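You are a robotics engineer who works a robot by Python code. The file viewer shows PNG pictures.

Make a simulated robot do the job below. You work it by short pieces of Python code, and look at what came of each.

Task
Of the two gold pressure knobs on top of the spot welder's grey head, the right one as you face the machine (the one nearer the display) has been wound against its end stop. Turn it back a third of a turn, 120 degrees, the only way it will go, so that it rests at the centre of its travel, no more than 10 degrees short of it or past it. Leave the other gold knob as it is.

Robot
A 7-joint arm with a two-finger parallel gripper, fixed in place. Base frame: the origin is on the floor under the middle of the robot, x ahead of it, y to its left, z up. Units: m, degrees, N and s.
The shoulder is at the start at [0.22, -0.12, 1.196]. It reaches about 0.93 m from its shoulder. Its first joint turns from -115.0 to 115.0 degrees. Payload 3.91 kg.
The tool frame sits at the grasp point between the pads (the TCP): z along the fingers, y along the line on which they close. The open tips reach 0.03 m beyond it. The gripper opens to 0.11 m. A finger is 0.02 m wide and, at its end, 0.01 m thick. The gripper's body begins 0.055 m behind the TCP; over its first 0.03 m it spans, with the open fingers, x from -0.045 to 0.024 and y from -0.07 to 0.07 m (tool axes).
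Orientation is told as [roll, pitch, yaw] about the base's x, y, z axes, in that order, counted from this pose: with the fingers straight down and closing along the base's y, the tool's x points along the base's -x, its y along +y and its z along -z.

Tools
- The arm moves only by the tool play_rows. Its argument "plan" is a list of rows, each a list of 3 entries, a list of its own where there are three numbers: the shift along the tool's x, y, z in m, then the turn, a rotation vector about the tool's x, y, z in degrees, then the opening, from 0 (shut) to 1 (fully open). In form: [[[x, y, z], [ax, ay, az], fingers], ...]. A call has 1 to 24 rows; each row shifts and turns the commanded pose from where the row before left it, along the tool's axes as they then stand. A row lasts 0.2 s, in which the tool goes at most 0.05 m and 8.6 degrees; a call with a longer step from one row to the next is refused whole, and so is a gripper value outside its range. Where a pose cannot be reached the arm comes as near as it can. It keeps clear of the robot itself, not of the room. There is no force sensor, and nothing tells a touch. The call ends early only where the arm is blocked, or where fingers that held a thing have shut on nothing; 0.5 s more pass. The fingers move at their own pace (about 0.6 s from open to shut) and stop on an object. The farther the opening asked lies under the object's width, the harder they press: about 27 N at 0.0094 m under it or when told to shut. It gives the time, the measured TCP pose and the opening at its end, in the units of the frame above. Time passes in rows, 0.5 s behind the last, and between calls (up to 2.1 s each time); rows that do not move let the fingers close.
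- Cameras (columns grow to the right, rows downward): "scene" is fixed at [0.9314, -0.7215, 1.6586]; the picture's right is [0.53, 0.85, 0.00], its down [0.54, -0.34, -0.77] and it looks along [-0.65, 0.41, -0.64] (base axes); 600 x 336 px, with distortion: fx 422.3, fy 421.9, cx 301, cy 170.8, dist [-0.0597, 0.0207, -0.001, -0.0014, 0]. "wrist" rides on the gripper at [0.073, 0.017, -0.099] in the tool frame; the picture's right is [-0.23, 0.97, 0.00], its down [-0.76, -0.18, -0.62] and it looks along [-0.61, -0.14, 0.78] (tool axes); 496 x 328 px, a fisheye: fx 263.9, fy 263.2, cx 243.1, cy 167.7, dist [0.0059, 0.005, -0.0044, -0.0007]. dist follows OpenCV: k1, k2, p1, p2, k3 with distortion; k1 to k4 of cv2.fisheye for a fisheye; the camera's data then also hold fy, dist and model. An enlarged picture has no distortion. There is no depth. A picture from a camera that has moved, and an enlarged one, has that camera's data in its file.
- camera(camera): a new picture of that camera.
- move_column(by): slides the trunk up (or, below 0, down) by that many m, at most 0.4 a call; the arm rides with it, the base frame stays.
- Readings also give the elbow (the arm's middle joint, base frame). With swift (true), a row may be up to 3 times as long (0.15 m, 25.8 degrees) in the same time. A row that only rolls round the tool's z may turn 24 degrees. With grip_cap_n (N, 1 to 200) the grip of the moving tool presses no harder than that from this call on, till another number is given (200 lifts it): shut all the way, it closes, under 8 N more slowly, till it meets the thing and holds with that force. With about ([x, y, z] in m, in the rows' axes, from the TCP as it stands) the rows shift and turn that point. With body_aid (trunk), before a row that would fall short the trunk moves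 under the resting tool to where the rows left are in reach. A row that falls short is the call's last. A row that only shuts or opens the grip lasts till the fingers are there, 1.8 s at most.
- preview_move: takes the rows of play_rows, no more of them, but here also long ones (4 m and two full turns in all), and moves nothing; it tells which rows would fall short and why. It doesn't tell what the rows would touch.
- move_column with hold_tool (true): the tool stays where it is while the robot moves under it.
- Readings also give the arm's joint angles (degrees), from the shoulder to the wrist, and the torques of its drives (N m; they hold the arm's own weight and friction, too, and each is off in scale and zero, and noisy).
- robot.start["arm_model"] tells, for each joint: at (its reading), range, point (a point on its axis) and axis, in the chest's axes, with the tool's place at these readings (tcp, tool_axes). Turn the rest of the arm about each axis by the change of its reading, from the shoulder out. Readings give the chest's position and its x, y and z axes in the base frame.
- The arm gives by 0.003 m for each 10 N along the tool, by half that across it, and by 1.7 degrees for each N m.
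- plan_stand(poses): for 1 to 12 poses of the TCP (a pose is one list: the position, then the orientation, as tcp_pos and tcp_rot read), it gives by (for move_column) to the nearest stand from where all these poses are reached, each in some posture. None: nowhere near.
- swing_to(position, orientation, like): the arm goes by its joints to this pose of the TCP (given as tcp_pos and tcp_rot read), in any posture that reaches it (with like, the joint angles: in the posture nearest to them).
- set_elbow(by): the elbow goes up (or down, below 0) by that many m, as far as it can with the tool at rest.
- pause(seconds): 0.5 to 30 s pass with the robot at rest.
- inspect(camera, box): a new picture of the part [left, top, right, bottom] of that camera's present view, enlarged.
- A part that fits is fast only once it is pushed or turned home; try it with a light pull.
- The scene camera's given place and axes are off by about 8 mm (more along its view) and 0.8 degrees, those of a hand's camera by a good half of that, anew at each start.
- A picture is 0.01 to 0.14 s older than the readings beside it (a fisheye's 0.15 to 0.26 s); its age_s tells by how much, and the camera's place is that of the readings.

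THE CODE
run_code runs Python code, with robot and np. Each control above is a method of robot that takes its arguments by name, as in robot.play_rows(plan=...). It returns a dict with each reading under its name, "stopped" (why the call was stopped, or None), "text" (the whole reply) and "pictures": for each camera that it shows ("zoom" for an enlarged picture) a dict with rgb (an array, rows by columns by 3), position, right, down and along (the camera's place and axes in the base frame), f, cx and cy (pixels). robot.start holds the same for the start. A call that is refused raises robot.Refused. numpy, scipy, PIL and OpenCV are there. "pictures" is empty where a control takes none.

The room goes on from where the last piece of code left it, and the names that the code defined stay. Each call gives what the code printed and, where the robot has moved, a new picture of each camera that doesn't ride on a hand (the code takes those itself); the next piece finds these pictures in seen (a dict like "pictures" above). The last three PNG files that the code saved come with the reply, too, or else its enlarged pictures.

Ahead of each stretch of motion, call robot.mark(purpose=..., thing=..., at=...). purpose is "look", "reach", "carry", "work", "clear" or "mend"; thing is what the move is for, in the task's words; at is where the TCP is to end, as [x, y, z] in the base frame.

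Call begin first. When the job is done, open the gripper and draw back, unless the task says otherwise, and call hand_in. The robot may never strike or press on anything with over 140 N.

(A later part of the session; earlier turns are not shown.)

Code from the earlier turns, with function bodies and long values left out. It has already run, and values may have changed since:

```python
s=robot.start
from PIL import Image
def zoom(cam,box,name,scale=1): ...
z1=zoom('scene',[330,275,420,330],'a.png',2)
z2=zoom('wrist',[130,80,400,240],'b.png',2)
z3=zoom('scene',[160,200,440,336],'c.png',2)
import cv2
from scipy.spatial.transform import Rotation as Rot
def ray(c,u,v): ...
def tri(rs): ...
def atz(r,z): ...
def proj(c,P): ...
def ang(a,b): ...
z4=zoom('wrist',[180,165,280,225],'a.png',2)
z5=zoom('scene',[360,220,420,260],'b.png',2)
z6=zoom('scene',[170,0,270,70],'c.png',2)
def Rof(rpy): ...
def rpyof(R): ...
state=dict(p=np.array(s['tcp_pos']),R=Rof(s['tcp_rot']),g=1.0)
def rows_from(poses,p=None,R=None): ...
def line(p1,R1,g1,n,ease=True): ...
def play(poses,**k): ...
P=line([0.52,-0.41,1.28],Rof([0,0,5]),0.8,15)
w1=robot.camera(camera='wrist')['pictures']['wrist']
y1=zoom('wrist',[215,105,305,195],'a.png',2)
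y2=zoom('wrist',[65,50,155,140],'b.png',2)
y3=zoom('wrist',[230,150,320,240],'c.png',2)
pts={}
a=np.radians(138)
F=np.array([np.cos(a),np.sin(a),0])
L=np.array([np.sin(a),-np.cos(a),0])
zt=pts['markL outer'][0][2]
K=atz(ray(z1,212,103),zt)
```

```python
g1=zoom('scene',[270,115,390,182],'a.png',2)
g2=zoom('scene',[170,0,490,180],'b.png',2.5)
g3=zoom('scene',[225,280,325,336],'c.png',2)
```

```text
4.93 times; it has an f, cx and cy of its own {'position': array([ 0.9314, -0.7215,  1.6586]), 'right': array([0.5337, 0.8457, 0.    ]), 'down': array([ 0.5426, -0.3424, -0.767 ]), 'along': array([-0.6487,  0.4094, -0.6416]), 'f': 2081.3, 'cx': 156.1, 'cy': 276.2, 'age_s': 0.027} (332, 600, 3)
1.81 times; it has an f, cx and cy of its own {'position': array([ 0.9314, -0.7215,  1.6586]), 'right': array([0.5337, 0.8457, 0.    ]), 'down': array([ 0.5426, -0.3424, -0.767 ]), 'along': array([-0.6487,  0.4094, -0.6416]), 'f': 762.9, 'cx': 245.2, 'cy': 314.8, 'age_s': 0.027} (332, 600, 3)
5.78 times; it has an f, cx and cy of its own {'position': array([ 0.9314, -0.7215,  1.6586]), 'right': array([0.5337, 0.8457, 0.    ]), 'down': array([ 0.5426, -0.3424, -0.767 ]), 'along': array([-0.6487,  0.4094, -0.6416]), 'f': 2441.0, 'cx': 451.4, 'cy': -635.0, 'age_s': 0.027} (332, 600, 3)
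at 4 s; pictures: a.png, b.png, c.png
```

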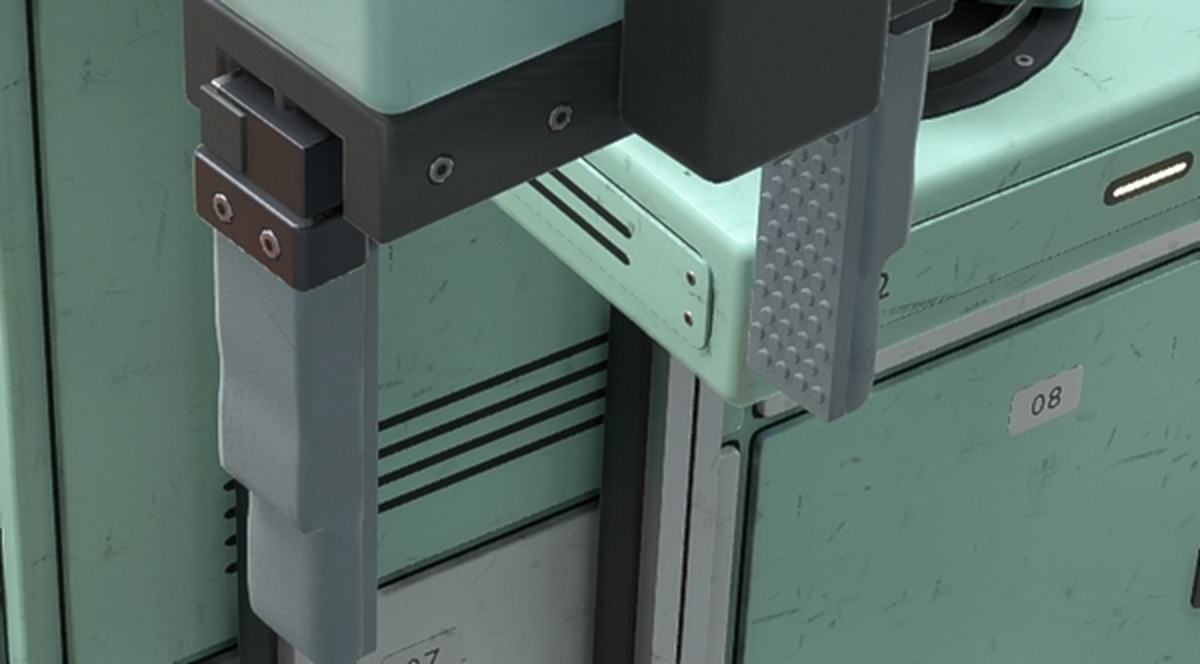

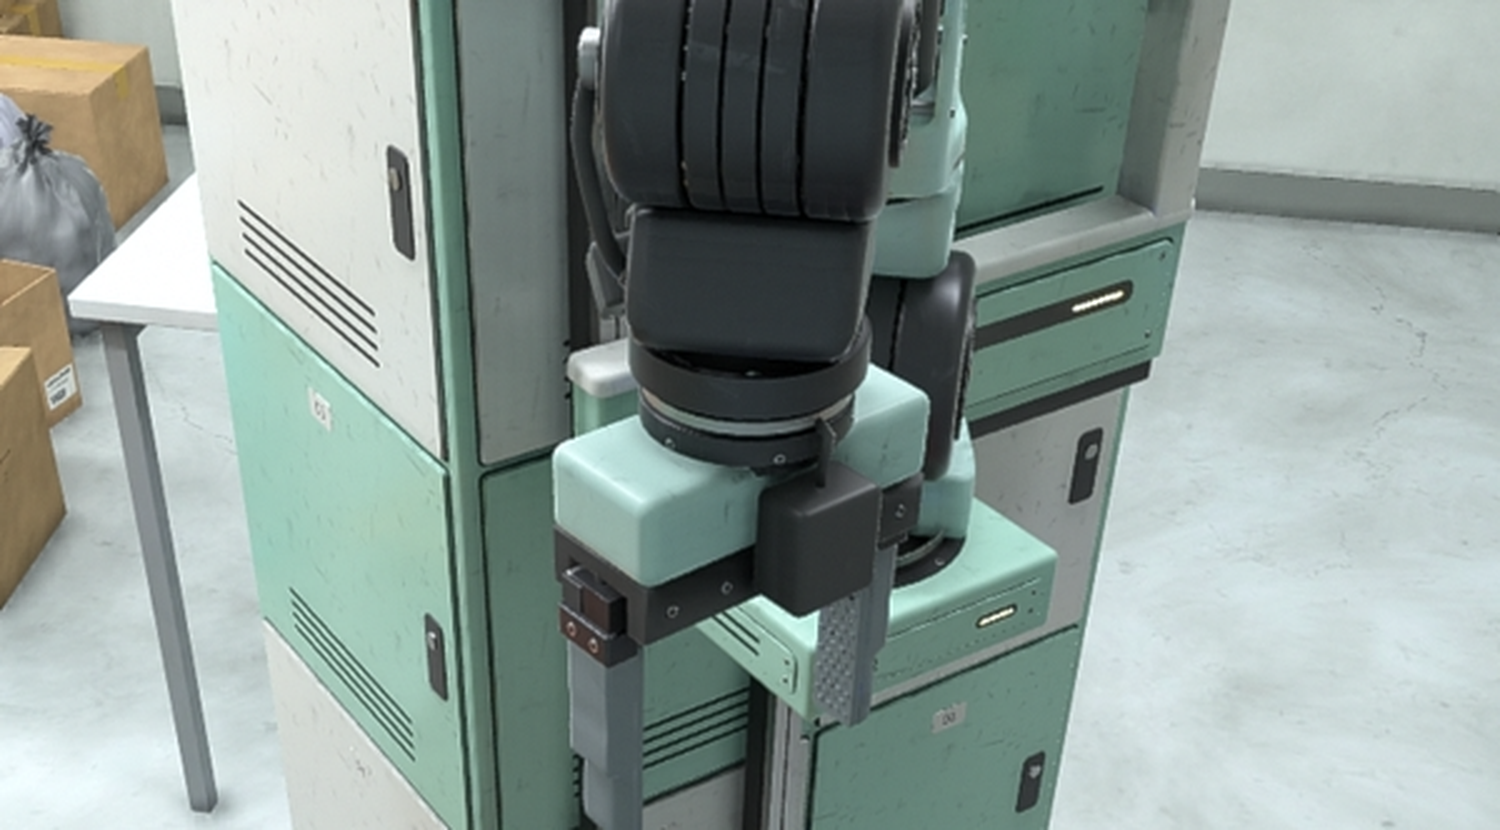

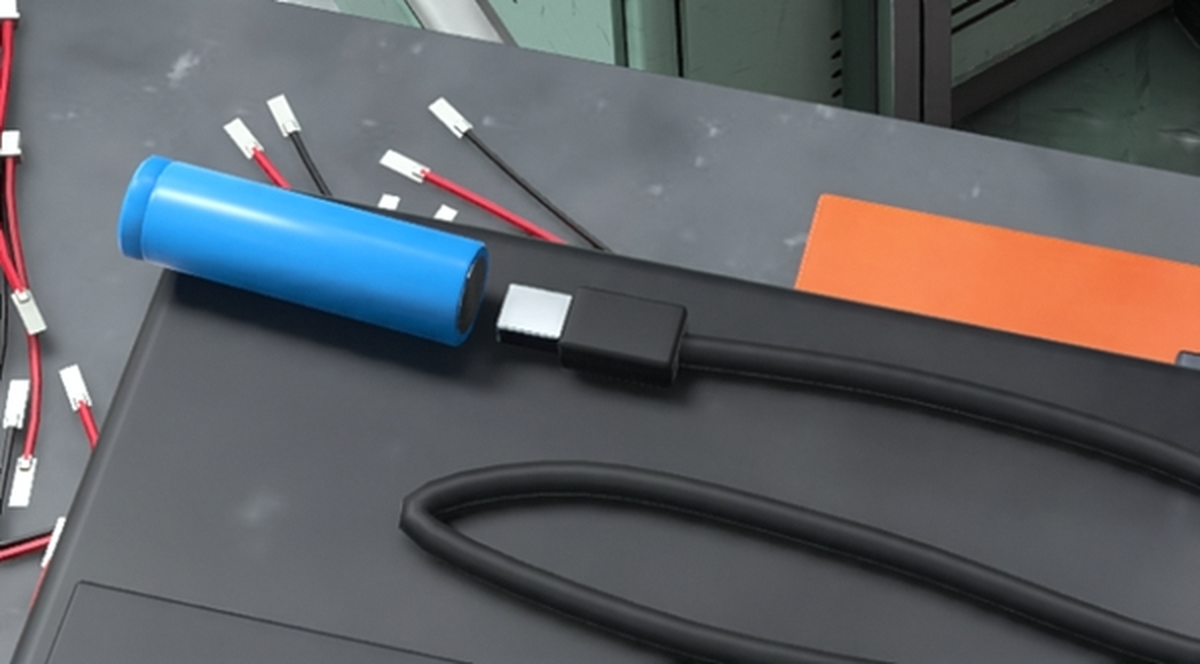

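```python
y4=zoom('wrist',[115,110,205,200],'a.png',2)
y5=zoom('wrist',[305,80,395,170],'b.png',2)
y6=zoom('wrist',[115,25,245,155],'c.png',2)
```

```text
4.81 times; it has an f, cx and cy of its own {'position': array([ 0.4445, -0.3991,  1.3777]), 'right': array([0.1428, 0.9897, 0.0011]), 'down': array([ 0.7734, -0.1122,  0.6239]), 'along': array([ 0.6176, -0.0882, -0.7816]), 'f': 1270.0, 'cx': 680.7, 'cy': 316.5, 'age_s': 0.209} (496, 496, 3)
4.30 times; it has an f, cx and cy of its own {'position': array([ 0.4445, -0.3991,  1.3777]), 'right': array([0.1428, 0.9897, 0.0011]), 'down': array([ 0.7734, -0.1122,  0.6239]), 'along': array([ 0.6176, -0.0882, -0.7816]), 'f': 1135.6, 'cx': -271.7, 'cy': 464.2, 'age_s': 0.209} (496, 496, 3)
3.07 times; it has an f, cx and cy of its own {'position': array([ 0.4445, -0.3991,  1.3777]), 'right': array([0.1428, 0.9897, 0.0011]), 'down': array([ 0.7734, -0.1122,  0.6239]), 'along': array([ 0.6176, -0.0882, -0.7816]), 'f': 810.6, 'cx': 484.0, 'cy': 534.9, 'age_s': 0.209} (496, 496, 3)
at 4 s; pictures: a.png, b.png, c.png
```

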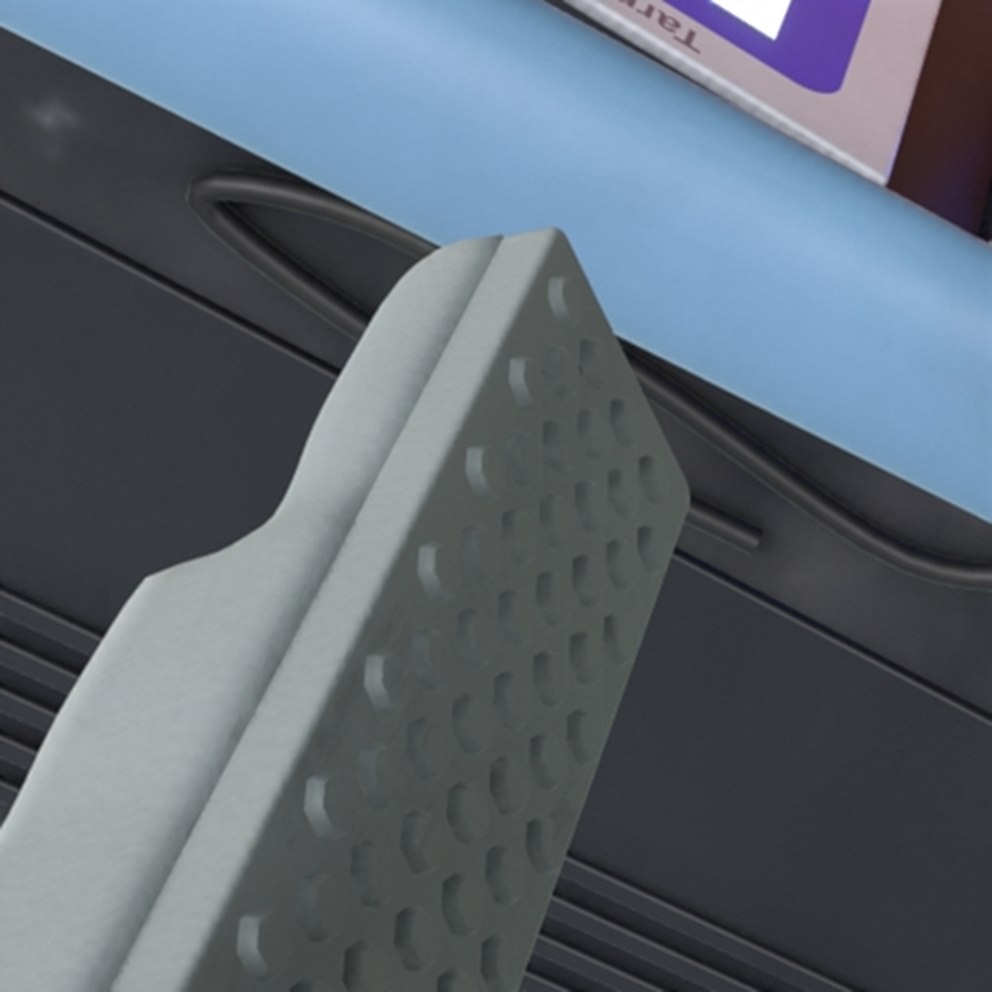

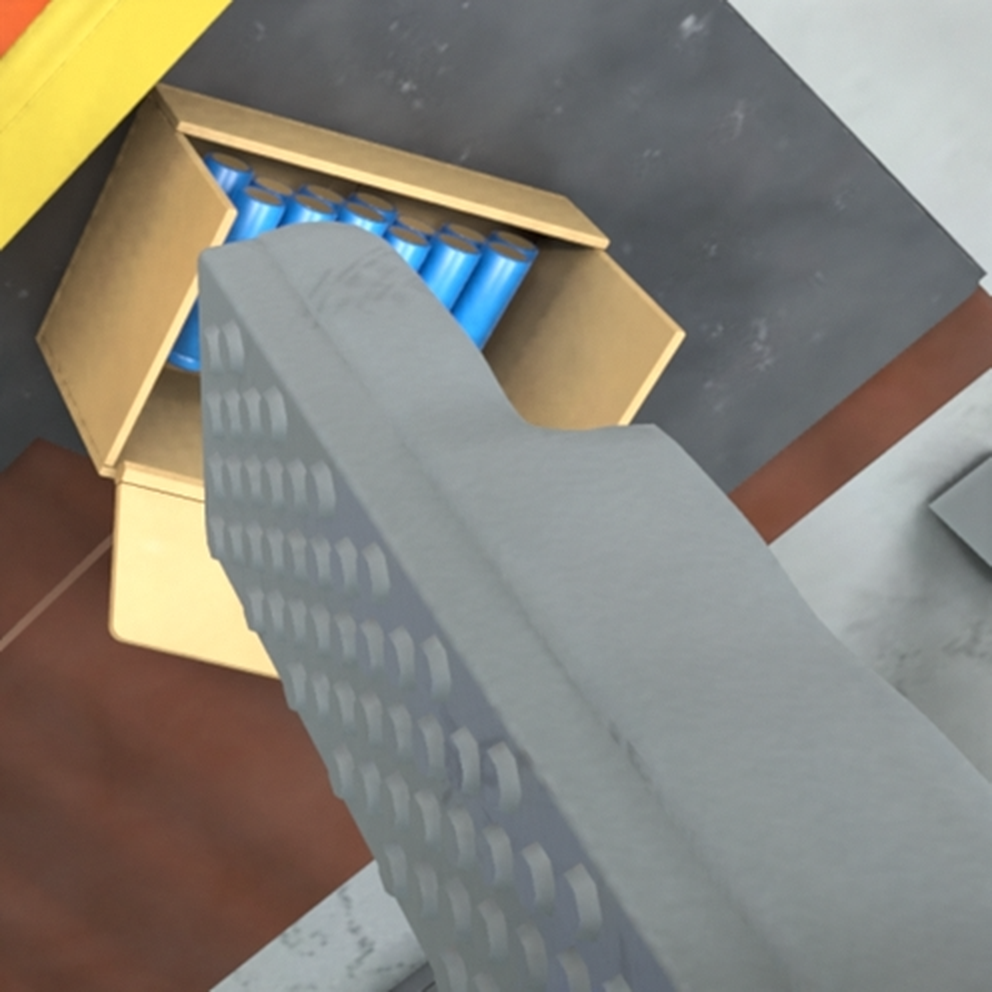

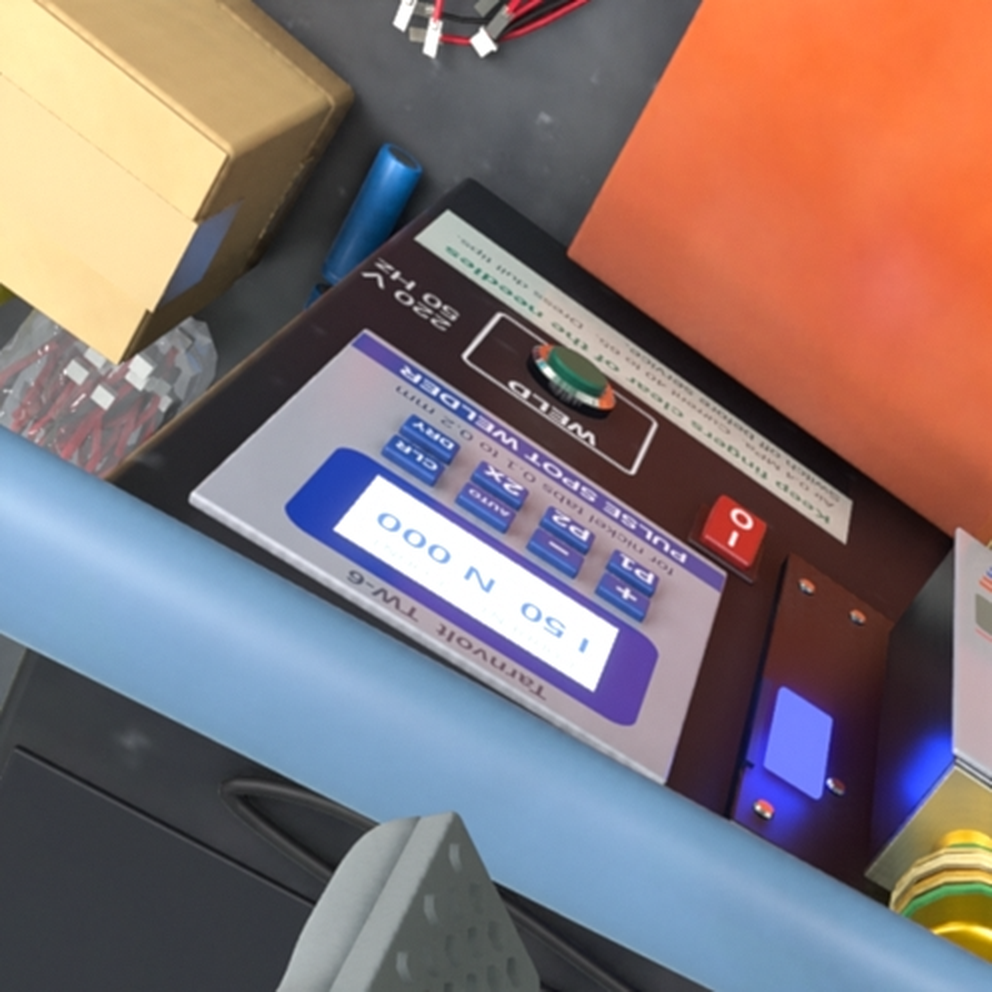

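```python
from scipy.optimize import least_squares
pose0=(np.array(s['tcp_pos']),Rof(s['tcp_rot'])); pose1=(state['p'].copy(),state['R'].copy())
for c in (z1,z3,z5,z6): c['cam']='s'; c['pose']=pose0
for c in (g1,g2,g3): c['cam']='s'; c['pose']=pose1
for c in (z2,z4): c['cam']='w'; c['pose']=pose0
for c in (y1,y2,y3,y4,y5,y6,w1): c['cam']='w'; c['pose']=pose1
def corr(c,x=None):
    x=X if x is None else x
    d={k:v for k,v in c.items()}
    if c['cam']=='s': dp=x[0:3]; dR=Rot.from_rotvec(x[3:6]).as_matrix()
    else:
        R=c['pose'][1]; dp=R@x[6:9]; dR=Rot.from_rotvec(R@x[9:12]).as_matrix()
    d['position']=c['position']+dp
    for k in ('right','down','along'): d[k]=dR@c[k]
    return d
h=lambda u,v:np.array([u/2-.25,v/2-.25])
e=0.0004
toolobs=[(y4,[.01,-.045-e,.03],h(560,227)),(y4,[-.01,-.045-e,.03],h(692,495)),(y5,[.01,.045+e,.03],h(198,252)),(y5,[-.01,.045+e,.03],h(208,545)),
(g1,[-.01,.045+e,.03],h(829,423)),(g1,[.01,.045+e,.03],h(747,365)),(z6,[-.01,.055+e,.03],h(800,568)),(z6,[.01,.055+e,.03],h(765,535))]
ties={'conn':[(z1,h(200,338)),(z2,h(596,465))],'mat':[(g3,h(821,194)),(z4,h(864,17))],'conn2':[(z3,h(220,374)),(z2,h(251,270))],'conn3':[(z3,h(275,386)),(z2,h(292,296))],
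'c4':[(z4,h(432,225)),(y6,h(484,41))],'label':[(z4,h(417,431)),(y6,h(449,210))],'label2':[(z4,h(409,524)),(y6,h(414,240))],
'hatch':[(g3,h(79,582)),(y2,h(536,768))],'bend':[(g3,h(410,513)),(y4,h(197,193))],'cend':[(z3,h(664,641)),(y4,h(760,541))],
'screw':[(z1,h(545,334)),(y1,h(466,358))],'markL':[(z1,h(721,174)),(y1,h(595,625))]}
def bundle():
    global X,TP
    names=list(ties)
    x0=np.r_[np.zeros(12),np.concatenate([tri([ray(c,*u) for c,u in ties[n]])[0] for n in names])]
    sig=np.array([.006]*3+[np.radians(.6)]*3+[.003]*3+[np.radians(.35)]*3)
    def res(x):
        o=[x[:12]/sig]
        def one(c,P,u,sm):
            cc=corr(c,x); d=np.linalg.norm(P-cc['position'])
            return (proj(cc,P)-u)/np.hypot(0.8,c['f']*sm/d)
        for c,q,u in toolobs: o.append(one(c,c['pose'][0]+c['pose'][1]@np.array(q),u,0.0005 if c['cam']=='w' else 0.0008))
        for i,n in enumerate(names):
            for c,u in ties[n]: o.append(one(c,x[12+3*i:15+3*i],u,0.0007))
        return np.concatenate(o)
    so=least_squares(res,x0,x_scale=0.001)
    X=so.x[:12]; TP={n:so.x[12+3*i:15+3*i] for i,n in enumerate(names)}
    cov=np.linalg.inv(so.jac.T@so.jac); sd=np.sqrt(np.diag(cov))
    print('scene',X[:3],np.degrees(X[3:6]),'wrist',X[6:9],np.degrees(X[9:12])); print('res',np.round(so.fun,1))
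    for i,n in enumerate(names): print(n,TP[n],sd[12+3*i:15+3*i])
bundle()
cr=lambda c,u,v: ray(corr(c),*h(u,v))
zt=TP['markL'][2]
lampL=tri([cr(z5,570,318),cr(y3,628,380)]); lampR=tri([cr(z3,350,136),cr(y2,270,390)]); print(lampL,lampR,ang(lampR[0],lampL[0]))
print('markR',atz(cr(z1,452,215),zt),atz(cr(z1,501,251),zt),ang(atz(cr(z1,452,215),zt),atz(cr(z1,501,251),zt)))
print('markL',atz(cr(z1,718,227),zt),atz(cr(z1,721,174),zt),ang(atz(cr(z1,718,227),zt),atz(cr(z1,721,174),zt)))
zw=TP['hatch'][2]
print('welder edge',atz(cr(g3,560,241),zw),atz(cr(g3,1170,364),zw),ang(atz(cr(g3,560,241),zw),atz(cr(g3,1170,364),zw)))
print('head front',ang(atz(cr(y1,282,144),1.03),atz(cr(y1,708,424),1.03)))
```

```text
scene [-0.001   0.0067 -0.0011] [ 0.0073  0.609  -0.0481] wrist [-0.0052 -0.0038 -0.0003] [-0.1227  0.1901 -0.2852]
res [-0.2  1.1 -0.2  0.   1.  -0.1 -1.7 -1.3 -0.1 -0.4  0.5 -0.8  0.3 -0.8
  0.5  0.7 -0.2 -0.  -0.5  0.6 -0.5  0.1 -0.8 -0.1  0.5 -0.7  0.3  0.4
  0.  -0.  -0.1 -0.   0.1 -0.  -0.1 -0.  -0.4  0.   0.5  0.  -0.5  0.
  0.6  0.   0.3 -0.1 -0.3  0.1  0.4 -0.2 -0.4  0.1 -0.1  0.   0.1 -0.
  0.4  0.1 -0.3 -0.1  0.1  0.  -0.1 -0.   0.8 -0.  -0.6 -0.2 -0.1  0.
  0.1  0.1 -0.1  0.1  0.2  0.1]
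conn [ 0.4818 -0.3192  0.7485] [0.0023 0.0024 0.004 ]
mat [ 0.4248 -0.4208  0.7885] [0.0021 0.0021 0.0033]
conn2 [ 0.2397 -0.5618  0.7529] [0.0024 0.0024 0.0037]
conn3 [ 0.2664 -0.5373  0.7535] [0.0023 0.0024 0.0037]
c4 [ 0.4929 -0.566   0.7572] [0.0024 0.0024 0.0028]
label [ 0.5316 -0.5783  0.8078] [0.0021 0.0023 0.003 ]
label2 [ 0.5322 -0.5787  0.8473] [0.0019 0.0021 0.0029]
hatch [ 0.5818 -0.6263  1.0618] [0.0012 0.0016 0.0022]
bend [ 0.5971 -0.5854  1.0634] [0.0012 0.0014 0.0021]
cend [ 0.6666 -0.5258  1.0624] [0.0014 0.0013 0.0022]
screw [ 0.6546 -0.4079  1.0469] [0.0013 0.0011 0.0023]
markL [ 0.6687 -0.3949  1.0919] [0.0013 0.0009 0.0019]
(array([ 0.6406, -0.3792,  1.1744]), [0.0004, 0.0004]) (array([ 0.4901, -0.5506,  1.1766]), [0.0001, 0.0001]) 48.738670963748
markR [ 0.6542 -0.4292  1.0919] [ 0.6621 -0.4272  1.0919] 14.13684660162174
markL [ 0.6747 -0.4005  1.0919] [ 0.6686 -0.3947  1.0919] 136.14261435991332
welder edge [ 0.5706 -0.548   1.0618] [ 0.6322 -0.4871  1.0618] 44.66465823413423
head front 45.948112441709924
at 4 s; pictures: none, as the robot has not moved
```

```python
a=np.radians(135.6); F=np.array([np.cos(a),np.sin(a),0]); L=np.array([np.sin(a),-np.cos(a),0]); Z=np.array([0,0,1.])
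def sd2(r,c):
    o,d=r; n=np.array([-d[1],d[0]]);n/=np.linalg.norm(n); return (c-o[:2])@n
obsR=[cr(z1,314,230),cr(z1,311,258),cr(z1,530,245),cr(z1,521,300),cr(y1,414,450),cr(y1,416,520)]
obsL=[cr(z1,600,255),cr(z1,592,305),cr(y1,645,650)]
def res(x):
    kR=x[:2];kL=kR+x[2]*L[:2]
    return [abs(sd2(r,kR))-x[3] for r in obsR]+[abs(sd2(r,kL))-x[3] for r in obsL]+[np.cross(np.array([np.cos(.247),np.sin(.247),0]),np.r_[kR-np.array([0.6582,-0.4282]),0])[2]]
so=least_squares(res,[0.651,-0.43,0.039,0.0145]);print(so.x,so.fun)
K=np.r_[so.x[:2],zt]; sp=so.x[2]; rk=so.x[3]; K2=K+sp*L
def M(P): d=np.array(P)-K; return np.array([d@F,d@L,d[...,2]]).T
def W(f,l,z): return K+f*F+l*L+z*Z
def overlay(c,curves,name,sc=2):
    im=cv2.resize(c['rgb'],None,fx=sc,fy=sc,interpolation=cv2.INTER_CUBIC); cc=corr(c)
    for pts_,col in curves:
        uv=np.array([(proj(cc,p)+.5)*sc-.5 for p in pts_])
        cv2.polylines(im,[np.round(uv*16).astype(np.int32)],False,col,1,cv2.LINE_AA,4)
    Image.fromarray(im).save(name)
def circ(c,r): return [c+r*np.array([np.cos(t),np.sin(t),0]) for t in np.linspace(0,2*np.pi,60)]
cv=[]
for k in (K,K2): cv+=[(circ(k,rk-.003),(255,0,0)),(circ(k-.003*Z,rk),(0,0,255)),(circ(k-.018*Z,rk+.003),(255,0,255))]
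overlay(z1,cv,'a.png');overlay(y1,cv,'b.png')
print('lamp',M(lampL[0]),M(lampR[0]))
print('welder corner',M(atz(cr(z3,340,470),zw)),M(atz(cr(z3,1005,577),zw)),'edge',M(atz(cr(g3,560,241),zw)))
print('cell',M(atz(cr(g3,135,205),zw+.009)),M(atz(cr(g3,472,295),zw+.009)))
print('head',M(tri([cr(z1,283,262),cr(y1,282,144)])[0]), 'label',M(TP['label']))
el=tri([cr(z5,670,426),cr(y3,624,504)]);print('elbow',M(el[0]),el[1])
n1=np.cross(cr(z5,670,426)[1],cr(z1,755,660)[1]); n2=np.cross(cr(y3,624,504)[1],cr(y3,465,620)[1]); dn=np.cross(n1,n2); dn/=np.linalg.norm(dn); print('neck dir',dn@F,dn@L,dn[2])
def atf(r,f): o,d=r; return o+d*((K@F+f-o@F)/(d@F))
for n,u in dict(panelTR=(190,497),panelTL=(665,783),panelBL=(725,572),plus=(625,595),clr=(415,455)).items(): print(n,M(atf(cr(y6,*u),-0.022)))
print('box flap',tri([cr(z4,126,670),cr(y6,120,362)]),M(tri([cr(z4,126,670),cr(y6,120,362)])[0]))
print('bottle',M(tri([cr(z2,120,678),cr(y2,205,235)])[0]))
```

```text
[ 0.6502 -0.4301  0.038   0.0143] [ 0.     -0.     -0.0001 -0.      0.0002 -0.      0.0001 -0.0001 -0.0001
  0.0001]
lamp [0.0426 0.0297 0.0825] [ 0.0301 -0.1981  0.0847]
welder corner [-0.036  -0.1918 -0.0301] [-0.0287  0.059  -0.0301] edge [-0.0256 -0.1399 -0.0301]
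cell [-0.0378 -0.197  -0.0211] [-0.0418 -0.1474 -0.0211]
head [ 0.021  -0.0187 -0.0515] label [-0.0189 -0.1889 -0.2842]
elbow [0.0305 0.0395 0.0839] [0.0001, 0.0001]
neck dir -0.9953533612737758 0.0010072967977408501 -0.09628432662774106
panelTR [-0.022  -0.1794 -0.0446]
panelTL [-0.022  -0.0692 -0.0455]
panelBL [-0.022  -0.0701 -0.1711]
plus [-0.022  -0.0933 -0.12  ]
clr [-0.022  -0.1523 -0.1218]
box flap (array([ 0.5476, -0.6676,  0.8729]), [0.0002, 0.0002]) [-0.0928 -0.2415 -0.2191]
bottle [-0.1293 -0.3293 -0.2024]
at 4 s; pictures: a.png, b.png
```

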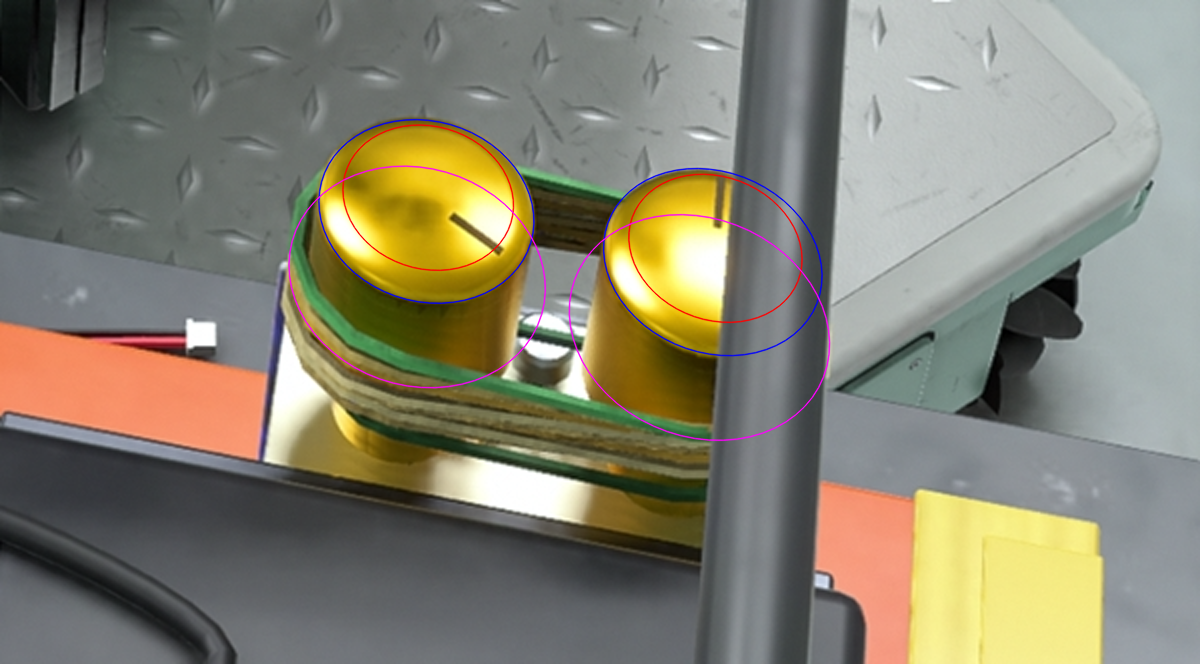

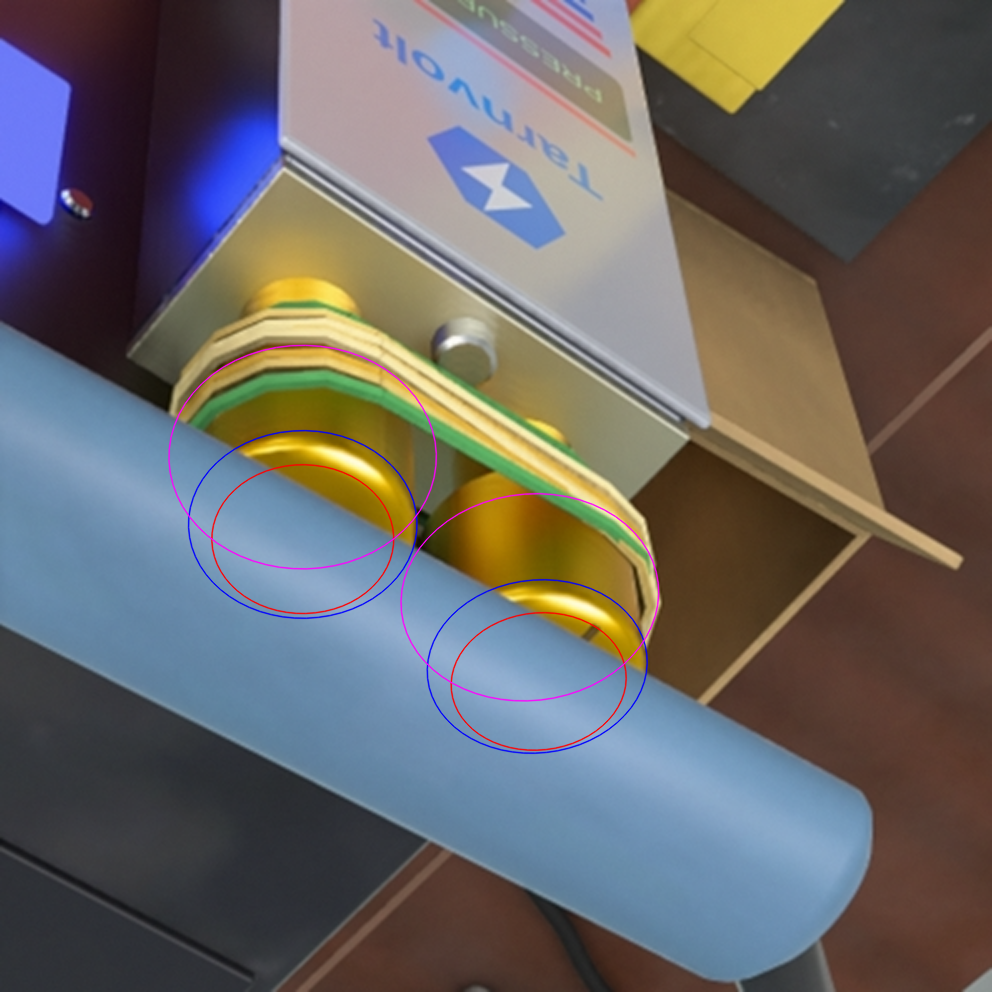

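```python
am=s['arm_model']
def fk(q,chest):
    T=np.eye(4); pts=[]; axs=[]
    for i in range(7):
        p=np.array(am['point'][i]);ax=np.array(am['axis'][i]);ax/=np.linalg.norm(ax)
        pts.append(T[:3,:3]@p+T[:3,3]+chest); axs.append(T[:3,:3]@ax)
        Ri=Rot.from_rotvec(ax*np.radians(q[i]-am['at'][i])).as_matrix()
        Ti=np.eye(4);Ti[:3,:3]=Ri;Ti[:3,3]=p-Ri@p;T=T@Ti
    return T[:3,:3]@np.array(am['tcp'])+T[:3,3]+chest,T[:3,:3]@np.array(am['tool_axes']).T,pts,axs
def ik(p,R,q0,chest,j3=0):
    def res(q):
        a,B,_,_=fk(q,chest)
        return np.r_[(a-p)*1000,Rot.from_matrix(B.T@R).as_rotvec(degrees=True)*3,(q[2]-j3)*.1]
    return least_squares(res,q0).x
def grasp(phi,th=85,t=0.005,z0=-0.0005,back=0):
    yaw=135.6+90+phi-180
    R=Rof([0,-th,yaw]); return K+z0*Z-R[:,2]*(0.03-t+back),R
def boxpts(x,y,z,st=0.003):
    g=[np.linspace(a,b,max(2,int(abs(b-a)/st)+1)) for a,b in (x,y,z)]
    G=np.array(np.meshgrid(*g)).reshape(3,-1).T
    m=np.zeros(len(G),bool)
    for i,(a,b) in enumerate((x,y,z)): m|=np.isclose(G[:,i],a)|np.isclose(G[:,i],b)
    return G[m]
def parts(w):
    o=w/2
    return dict(fing=np.vstack([boxpts((-.01,.01),(sg*o,sg*(o+.01)),(0,.03),.001) for sg in(1,-1)]+[boxpts((-.012,.012),(sg*o,sg*(o+.016)),(-.055,.005)) for sg in(1,-1)]),
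      body=np.vstack([boxpts((-.026,.026),(-.06,.06),(-.112,-.055)),boxpts((-.045,-.02),(-.02,.02),(-.105,-.06))]),
      cam=boxpts((.02,.1),(-.012,.045),(-.135,-.08)),link=boxpts((-.037,.037),(-.037,.037),(-.18,-.11)))
def seg(P,a,b):
    a=np.array(a);b=np.array(b);t=np.clip((P-a)@(b-a)/((b-a)@(b-a)),0,1);return np.linalg.norm(P-a-t[:,None]*(b-a),axis=1)
def bx(P,lo,hi): return np.linalg.norm(np.maximum(np.maximum(np.array(lo)-P,P-np.array(hi)),0),axis=1)
def obst(P):
    return dict(lamp=seg(P,(.0426,.03,.0825),(.030,-.195,.0847))-.0125,neck=seg(P,(.03,.04,.084),(-.2,.04,.06))-.007,
     welder=bx(P,(-.3,-.196,-.35),(-.022,.065,-.03)),keys=bx(P,(-.03,-.18,-.3),(-.012,-.06,-.11)),cell=seg(P,(-.038,-.195,-.021),(-.042,-.148,-.021))-.01,
     head=bx(P,(-.03,-.02,-.25),(.023,.058,-.045)),knob2=np.hypot(np.maximum(np.hypot(P[:,0],P[:,1]-sp)-rk,0),np.maximum(P[:,2],0)))
def clear(p,R,w,q=None,chest=None,lim=0.03):
    out={}
    for n,P in parts(w).items():
        for o,d in obst(M(p+P@R.T)).items():
            if d.min()<lim: out[n+'-'+o]=round(d.min()*1000,1)
    if q is not None:
        _,_,pt,ax=fk(q,chest)
        for n,P,r in (('wrist',pt[5][None],.058),('fore',np.linspace(pt[5],pt[4],40),.048)):
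            for o,d in obst(M(P)).items():
                if d.min()-r<lim*1.5: out[n+'-'+o]=round((d.min()-r)*1000,1)
    return {k:float(v) for k,v in out.items()}
qn=np.array(state['r']['joint angles']); ch=np.array(state['r']['chest position'])
for dz in (0,-0.19):
  for th in (85,89):
    q=qn.copy(); q[5]=-60
    print('dz',dz,'th',th)
    for phi in (-58,-54,-18,-14,-5,5):
        p,R=grasp(phi,th); q=ik(p,R,q,ch+dz*Z)
        print(phi,np.round(q),clear(p,R,0.035,q,ch+dz*Z))
```

```text
dz 0 th 85
-58 [ 52.  43.   0. 136. -39. -84.   1.] {'fing-welder': 19.5, 'fing-knob2': 1.5, 'body-lamp': 25.1}
-54 [ 54.  43.  -0. 134. -45. -83.   2.] {'fing-welder': 19.3, 'fing-knob2': 3.2, 'body-lamp': 23.1}
-18 [ 61.  50.  -0. 109. -91. -85.  21.] {'fing-welder': 19.1, 'fing-knob2': 17.2, 'body-lamp': 15.8, 'body-welder': 10.6, 'body-cell': 16.3, 'link-lamp': 18.4, 'link-welder': 29.7, 'wrist-lamp': 9.8, 'fore-lamp': 3.0}
-14 [ 61.  51.   0. 106. -95. -87.  23.] {'fing-welder': 19.1, 'fing-knob2': 18.5, 'body-lamp': 15.8, 'body-welder': 10.6, 'body-cell': 7.6, 'link-lamp': 18.3, 'link-welder': 19.9, 'link-cell': 29.8, 'wrist-lamp': 4.7, 'wrist-welder': 37.6, 'wrist-cell': 37.4, 'fore-lamp': -7.6}
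-5 [  61.   54.   -0.   98. -102.  -91.   28.] {'fing-welder': 19.1, 'fing-knob2': 21.3, 'body-lamp': 16.0, 'body-welder': 10.6, 'body-cell': -1.7, 'cam-welder': 19.5, 'cam-keys': 21.5, 'link-lamp': 18.3, 'link-welder': 4.4, 'link-cell': 7.8, 'wrist-lamp': 3.4, 'wrist-welder': 14.5, 'wrist-cell': 10.1, 'fore-lamp': -28.0, 'fore-welder': 24.5, 'fore-cell': 20.1}
5 [  60.   58.   -0.   88. -110.  -97.   32.] {'fing-welder': 19.1, 'fing-knob2': 21.3, 'body-lamp': 25.2, 'body-welder': 10.6, 'body-cell': 4.0, 'cam-welder': 0.0, 'cam-keys': 19.0, 'cam-cell': 4.8, 'link-lamp': 20.2, 'link-welder': 4.4, 'link-cell': -9.7, 'wrist-lamp': 18.1, 'wrist-welder': 1.1, 'wrist-cell': -12.6, 'fore-lamp': -38.7, 'fore-welder': 11.1, 'fore-cell': -2.6}
dz 0 th 89
-58 [ 52.  46.  -0. 135. -39. -90.  -1.] {'fing-welder': 19.7, 'fing-knob2': 1.5}
-54 [ 54.  46.   0. 133. -45. -89.   0.] {'fing-welder': 19.5, 'fing-knob2': 3.3, 'body-lamp': 29.5}
-18 [ 61.  52.  -0. 108. -89. -89.  20.] {'fing-welder': 17.9, 'fing-knob2': 17.3, 'body-lamp': 24.8, 'body-welder': 4.9, 'body-cell': 15.7, 'link-welder': 28.7, 'wrist-lamp': 23.6, 'wrist-welder': 43.5, 'fore-lamp': 6.8}
-14 [ 61.  53.   0. 105. -93. -90.  22.] {'fing-welder': 17.9, 'fing-knob2': 18.6, 'body-lamp': 24.8, 'body-welder': 4.9, 'body-cell': 6.6, 'cam-keys': 28.5, 'link-welder': 18.9, 'link-cell': 29.6, 'wrist-lamp': 19.2, 'wrist-welder': 30.8, 'wrist-cell': 32.8, 'fore-lamp': -3.5, 'fore-welder': 40.8, 'fore-cell': 42.8}
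-5 [  61.   56.   -0.   97. -101.  -94.   27.] {'fing-welder': 17.9, 'fing-knob2': 21.4, 'body-lamp': 24.9, 'body-welder': 4.9, 'body-cell': -3.6, 'cam-welder': 19.2, 'cam-keys': 14.7, 'link-welder': 0.0, 'link-cell': 7.8, 'wrist-lamp': 18.2, 'wrist-welder': 5.1, 'wrist-cell': 3.6, 'fore-lamp': -24.6, 'fore-welder': 15.1, 'fore-cell': 13.6}
5 [  60.   59.   -0.   88. -108. -100.   31.] {'fing-welder': 17.9, 'fing-knob2': 21.4, 'body-welder': 4.9, 'body-cell': 3.8, 'cam-welder': 0.0, 'cam-keys': 11.3, 'cam-cell': 5.1, 'link-welder': 0.0, 'link-cell': -2.1, 'wrist-lamp': 30.8, 'wrist-welder': -10.9, 'wrist-cell': -22.4, 'fore-lamp': -40.5, 'fore-welder': -0.9, 'fore-cell': -12.4}
dz -0.19 th 85
-58 [ 52.  12.   0. 135. -47. -60.  24.] {'fing-welder': 19.5, 'fing-knob2': 1.5, 'body-lamp': 25.1}
-54 [ 54.  13.   0. 133. -53. -62.  27.] {'fing-welder': 19.3, 'fing-knob2': 3.2, 'body-lamp': 23.1}
-18 [ 61.  28.  -0. 108. -93. -86.  44.] {'fing-welder': 19.1, 'fing-knob2': 17.2, 'body-lamp': 15.8, 'body-welder': 10.6, 'body-cell': 16.3, 'link-lamp': 18.4, 'link-welder': 29.7, 'wrist-lamp': 9.8, 'fore-lamp': 16.0}
-14 [ 61.  30.  -0. 105. -96. -89.  46.] {'fing-welder': 19.1, 'fing-knob2': 18.5, 'body-lamp': 15.8, 'body-welder': 10.6, 'body-cell': 7.6, 'link-lamp': 18.3, 'link-welder': 19.9, 'link-cell': 29.8, 'wrist-lamp': 4.6, 'wrist-welder': 37.6, 'wrist-cell': 37.4, 'fore-lamp': 6.6}
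-5 [  61.   34.   -0.   97. -101.  -95.   48.] {'fing-welder': 19.1, 'fing-knob2': 21.3, 'body-lamp': 16.0, 'body-welder': 10.6, 'body-cell': -1.7, 'cam-welder': 19.5, 'cam-keys': 21.5, 'link-lamp': 18.3, 'link-welder': 4.4, 'link-cell': 7.8, 'wrist-lamp': 3.4, 'wrist-welder': 14.5, 'wrist-cell': 10.1, 'fore-lamp': -13.3, 'fore-welder': 24.5, 'fore-cell': 20.1}
5 [  60.   39.   -0.   87. -106. -103.   51.] {'fing-welder': 19.1, 'fing-knob2': 21.3, 'body-lamp': 25.2, 'body-welder': 10.6, 'body-cell': 4.0, 'cam-welder': 0.0, 'cam-keys': 19.0, 'cam-cell': 4.8, 'link-lamp': 20.2, 'link-welder': 4.4, 'link-cell': -9.7, 'wrist-lamp': 18.1, 'wrist-welder': 1.1, 'wrist-cell': -12.6, 'fore-lamp': -33.7, 'fore-welder': 11.1, 'fore-cell': -2.6}
dz -0.19 th 89
-58 [ 52.  14.   0. 136. -44. -66.  20.] {'fing-welder': 19.7, 'fing-knob2': 1.5}
-54 [ 54.  15.   0. 134. -50. -68.  23.] {'fing-welder': 19.5, 'fing-knob2': 3.3, 'body-lamp': 29.5}
-18 [ 61.  29.  -0. 109. -90. -89.  42.] {'fing-welder': 17.9, 'fing-knob2': 17.3, 'body-lamp': 24.8, 'body-welder': 4.9, 'body-cell': 15.7, 'link-welder': 28.7, 'wrist-lamp': 23.6, 'wrist-welder': 43.5, 'fore-lamp': 25.2}
-14 [ 61.  31.   0. 105. -93. -91.  44.] {'fing-welder': 17.9, 'fing-knob2': 18.6, 'body-lamp': 24.8, 'body-welder': 4.9, 'body-cell': 6.6, 'cam-keys': 28.5, 'link-welder': 18.9, 'link-cell': 29.6, 'wrist-lamp': 19.2, 'wrist-welder': 30.8, 'wrist-cell': 32.8, 'fore-lamp': 15.5, 'fore-welder': 40.8, 'fore-cell': 42.8}
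-5 [ 61.  35.   0.  97. -99. -98.  47.] {'fing-welder': 17.9, 'fing-knob2': 21.4, 'body-lamp': 24.9, 'body-welder': 4.9, 'body-cell': -3.6, 'cam-welder': 19.2, 'cam-keys': 14.7, 'link-welder': 0.0, 'link-cell': 7.8, 'wrist-lamp': 18.2, 'wrist-welder': 5.1, 'wrist-cell': 3.6, 'fore-lamp': -5.1, 'fore-welder': 15.1, 'fore-cell': 13.6}
5 [  60.   40.   -0.   88. -104. -105.   50.] {'fing-welder': 17.9, 'fing-knob2': 21.4, 'body-welder': 4.9, 'body-cell': 3.8, 'cam-welder': 0.0, 'cam-keys': 11.3, 'cam-cell': 5.1, 'link-welder': 0.0, 'link-cell': -2.1, 'wrist-lamp': 30.8, 'wrist-welder': -10.9, 'wrist-cell': -22.4, 'fore-lamp': -25.9, 'fore-welder': -0.9, 'fore-cell': -12.4}
at 4 s; pictures: none, as the robot has not moved
```

```python
TH=86.5; PH0=-57; TT=0.004
def approach(n=20):
    p0,Ra,g0=state['p'],state['R'],state['g']
    p3,Rb=grasp(PH0,TH,TT,back=0.035)
    p1=p0+np.array([0,0,-0.11]); p2=grasp(PH0,TH,TT,back=0.125)[0]
    rv=Rot.from_matrix(Ra.T@Rb).as_rotvec(); out=[]
    for i in range(1,n+1):
        u=i/n; t=.5-.5*np.cos(np.pi*u); v=.5-.5*np.cos(np.pi*min(1,u/.85))
        p=(1-t)**3*p0+3*(1-t)**2*t*p1+3*(1-t)*t*t*p2+t**3*p3
        out.append((p,Ra@Rot.from_rotvec(rv*v).as_matrix(),g0+(0.035/0.11-g0)*min(1,u/.4)))
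    return out
A=approach()
dz=-0.19
q=ik(state['p'],state['R'],qn,ch+dz*Z); print(np.round(q))
for (p,R,g),row in zip(A,rows_from(A)):
    q=ik(p,R,q,ch+dz*Z); print(M(p),round(np.linalg.norm(row[1]),1),np.round(q),clear(p,R,g*.11,q,ch+dz*Z,0.04))
```

```text
[ 44.   9.  -0.  70.   0. 102. -49.]
[ 0.1062 -0.077   0.186 ] 0.7 [ 44.   8.   0.  71.   1. 101. -49.] {}
[ 0.1062 -0.077   0.1801] 2.2 [ 45.   7.   0.  73.   2.  98. -49.] {}
[ 0.1063 -0.0771  0.1704] 3.6 [ 46.   5.   0.  78.   4.  93. -50.] {}
[ 0.1066 -0.0771  0.1577] 4.9 [ 48.   2.  -0.  83.   8.  86. -51.] {}
[ 0.1071 -0.0772  0.1424] 6.0 [ 50.  -1.  -0.  90.  13.  79. -54.] {'fing-lamp': 33.6}
[ 0.1077 -0.0772  0.1254] 6.9 [ 53.  -3.  -0.  97.  19.  70. -58.] {'fing-lamp': 25.0}
[ 0.1083 -0.077   0.1075] 7.5 [ 55.  -6.   0. 105.  27.  62. -64.] {'fing-lamp': 20.5}
[ 0.1086 -0.0764  0.0896] 7.9 [ 58.  -8.   0. 113.  38.  55. -74.] {'fing-lamp': 22.0}
[ 0.1083 -0.0753  0.0723] 8.1 [ 61.  -9.   0. 120.  51.  49. -86.] {'fing-lamp': 26.3}
[ 0.1069 -0.0734  0.0565] 7.9 [  63.   -9.   -0.  127.   67.   47. -101.] {'fing-lamp': 32.6}
[ 0.1041 -0.0707  0.0425] 7.5 [  64.   -7.   -0.  132.   83.   48. -116.] {'fing-lamp': 38.5}
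[ 0.0997 -0.067   0.0308] 6.9 [  64.   -5.   -0.  136.   97.   51. -129.] {}
[ 0.0938 -0.0624  0.0215] 6.0 [  64.   -2.   -0.  139.  108.   55. -140.] {}
[ 0.0865 -0.0571  0.0146] 4.9 [  63.    2.    0.  141.  116.   60. -147.] {}
[ 0.0784 -0.0514  0.0097] 3.6 [  61.    5.    0.  142.  121.   64. -152.] {}
[ 0.0701 -0.0458  0.0065] 2.2 [  60.    7.   -0.  142.  125.   66. -154.] {}
[ 0.0625 -0.0407  0.0047] 0.7 [  58.    8.   -0.  141.  127.   66. -156.] {}
[ 0.0564 -0.0367  0.0037] 0.0 [  57.    9.    0.  140.  128.   66. -156.] {'fing-head': 40.0}
[ 0.0524 -0.0341  0.0033] 0.0 [  57.    9.    0.  140.  129.   65. -156.] {'fing-head': 38.7, 'fing-knob2': 39.2}
[ 0.0511 -0.0332  0.0032] 0.0 [  57.    9.    0.  139.  129.   65. -156.] {'fing-welder': 39.7, 'fing-head': 38.3, 'fing-knob2': 37.5}
at 4 s; pictures: none, as the robot has not moved
```

```python
robot.mark(purpose='reach',thing='the right gold pressure knob',at=A[-1][0].tolist())
r=robot.move_column(by=-0.19,hold_tool=True); print(r['text'])
state.update(p=np.array(r['tcp_pos']),R=Rof(r['tcp_rot']),r=r)
A=approach()
print(robot.preview_move(plan=rows_from(A+[(*grasp(ph,TH,TT),0.32) for ph in (-57,-44,-30,-17)]))['text'])
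```

```text
clock: 7.4
tcp_pos: [0.5214, -0.4103, 1.2812]
tcp_rot: [0.0, -0.1, 4.9]
width: 0.0901
joint angles: [47.8, 8.4, 4.6, 69.5, -0.5, 101.9, -48.3]
joint torques: [0.03, -12.28, -0.07, -6.96, -0.07, -0.13, 0.06]
elbow: [0.2868, -0.1899, 1.379]
trunk travel left (down, up): [-0.581, 0.409]
chest position: [0.2215, -0.0009, 1.0067]
chest axes: [[1.0, 0.0, -0.0007], [0.0, 1.0, 0.0008], [0.0007, -0.0008, 1.0]]
every row is in reach
at 7 s; pictures: scene
```

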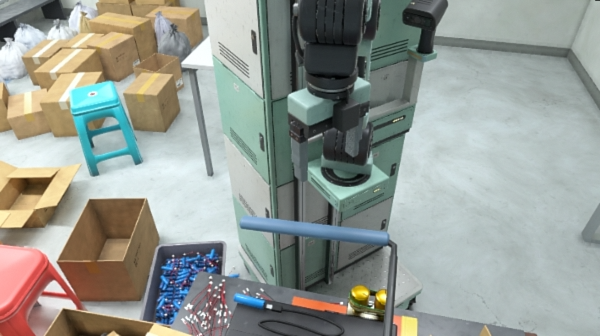

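```python
r=play(A)
def wz(box,name,sc=2):
    z=zoom('wrist',box,name,sc); z['cam']='w'; z['pose']=(state['p'].copy(),state['R'].copy()); return z
def sz(box,name,sc=2):
    z=zoom('scene',box,name,sc); z['cam']='s'; z['pose']=(state['p'].copy(),state['R'].copy()); return z
def wfull(name):
    w=robot.camera(camera='wrist')['pictures']['wrist']; w['cam']='w'; w['pose']=(state['p'].copy(),state['R'].copy())
    Image.fromarray(w['rgb']).resize((1240,820),Image.LANCZOS).save(name); return w
print(A[-1][0],rpyof(A[-1][1]))
w2=wfull('a.png'); u=proj(corr(w2),K); print(u)
v1=wz([int(u[0]-55),int(u[1]-60),int(u[0]+65),int(u[1]+60)],'b.png')
g4=sz([190,205,420,336],'c.png')
```

```text
clock: 11.7
tcp_pos: [0.5909, -0.4174, 1.0952]
tcp_rot: [-4.2, -86.6, -7.1]
width: 0.0352
joint angles: [44.6, 9.6, -13.0, 139.5, 128.6, 67.4, -154.9]
joint torques: [-0.35, -10.27, -0.22, -5.94, 0.46, 0.93, 0.11]
elbow: [0.2843, -0.1965, 1.3798]
joints allow a turn about the tool's z of: [330.0, -20.0]
trunk travel left (down, up): [-0.581, 0.409]
chest position: [0.2214, -0.0009, 1.0068]
chest axes: [[1.0, 0.0, -0.0006], [0.0, 1.0, 0.0008], [0.0006, -0.0008, 1.0]]
[ 0.5906 -0.4181  1.0952] [ -0.  -86.5 -11.4]
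[247.263   99.3771]
3.67 times; it has an f, cx and cy of its own {'position': array([ 0.4919, -0.3822,  1.0277]), 'right': array([0.2036, 0.9535, 0.2226]), 'down': array([-0.5992, -0.0583,  0.7985]), 'along': array([ 0.7742, -0.2959,  0.5594]), 'f': 969.6, 'cx': 210.1, 'cy': 527.8, 'age_s': 0.215} (496, 496, 3)
2.48 times; it has an f, cx and cy of its own {'position': array([ 0.9314, -0.7215,  1.6586]), 'right': array([0.5337, 0.8457, 0.    ]), 'down': array([ 0.5426, -0.3424, -0.767 ]), 'along': array([-0.6487,  0.4094, -0.6416]), 'f': 1048.6, 'cx': 289.1, 'cy': -85.2, 'age_s': 0.033} (332, 600, 3)
at 12 s; pictures: scene, a.png, b.png, c.png
```

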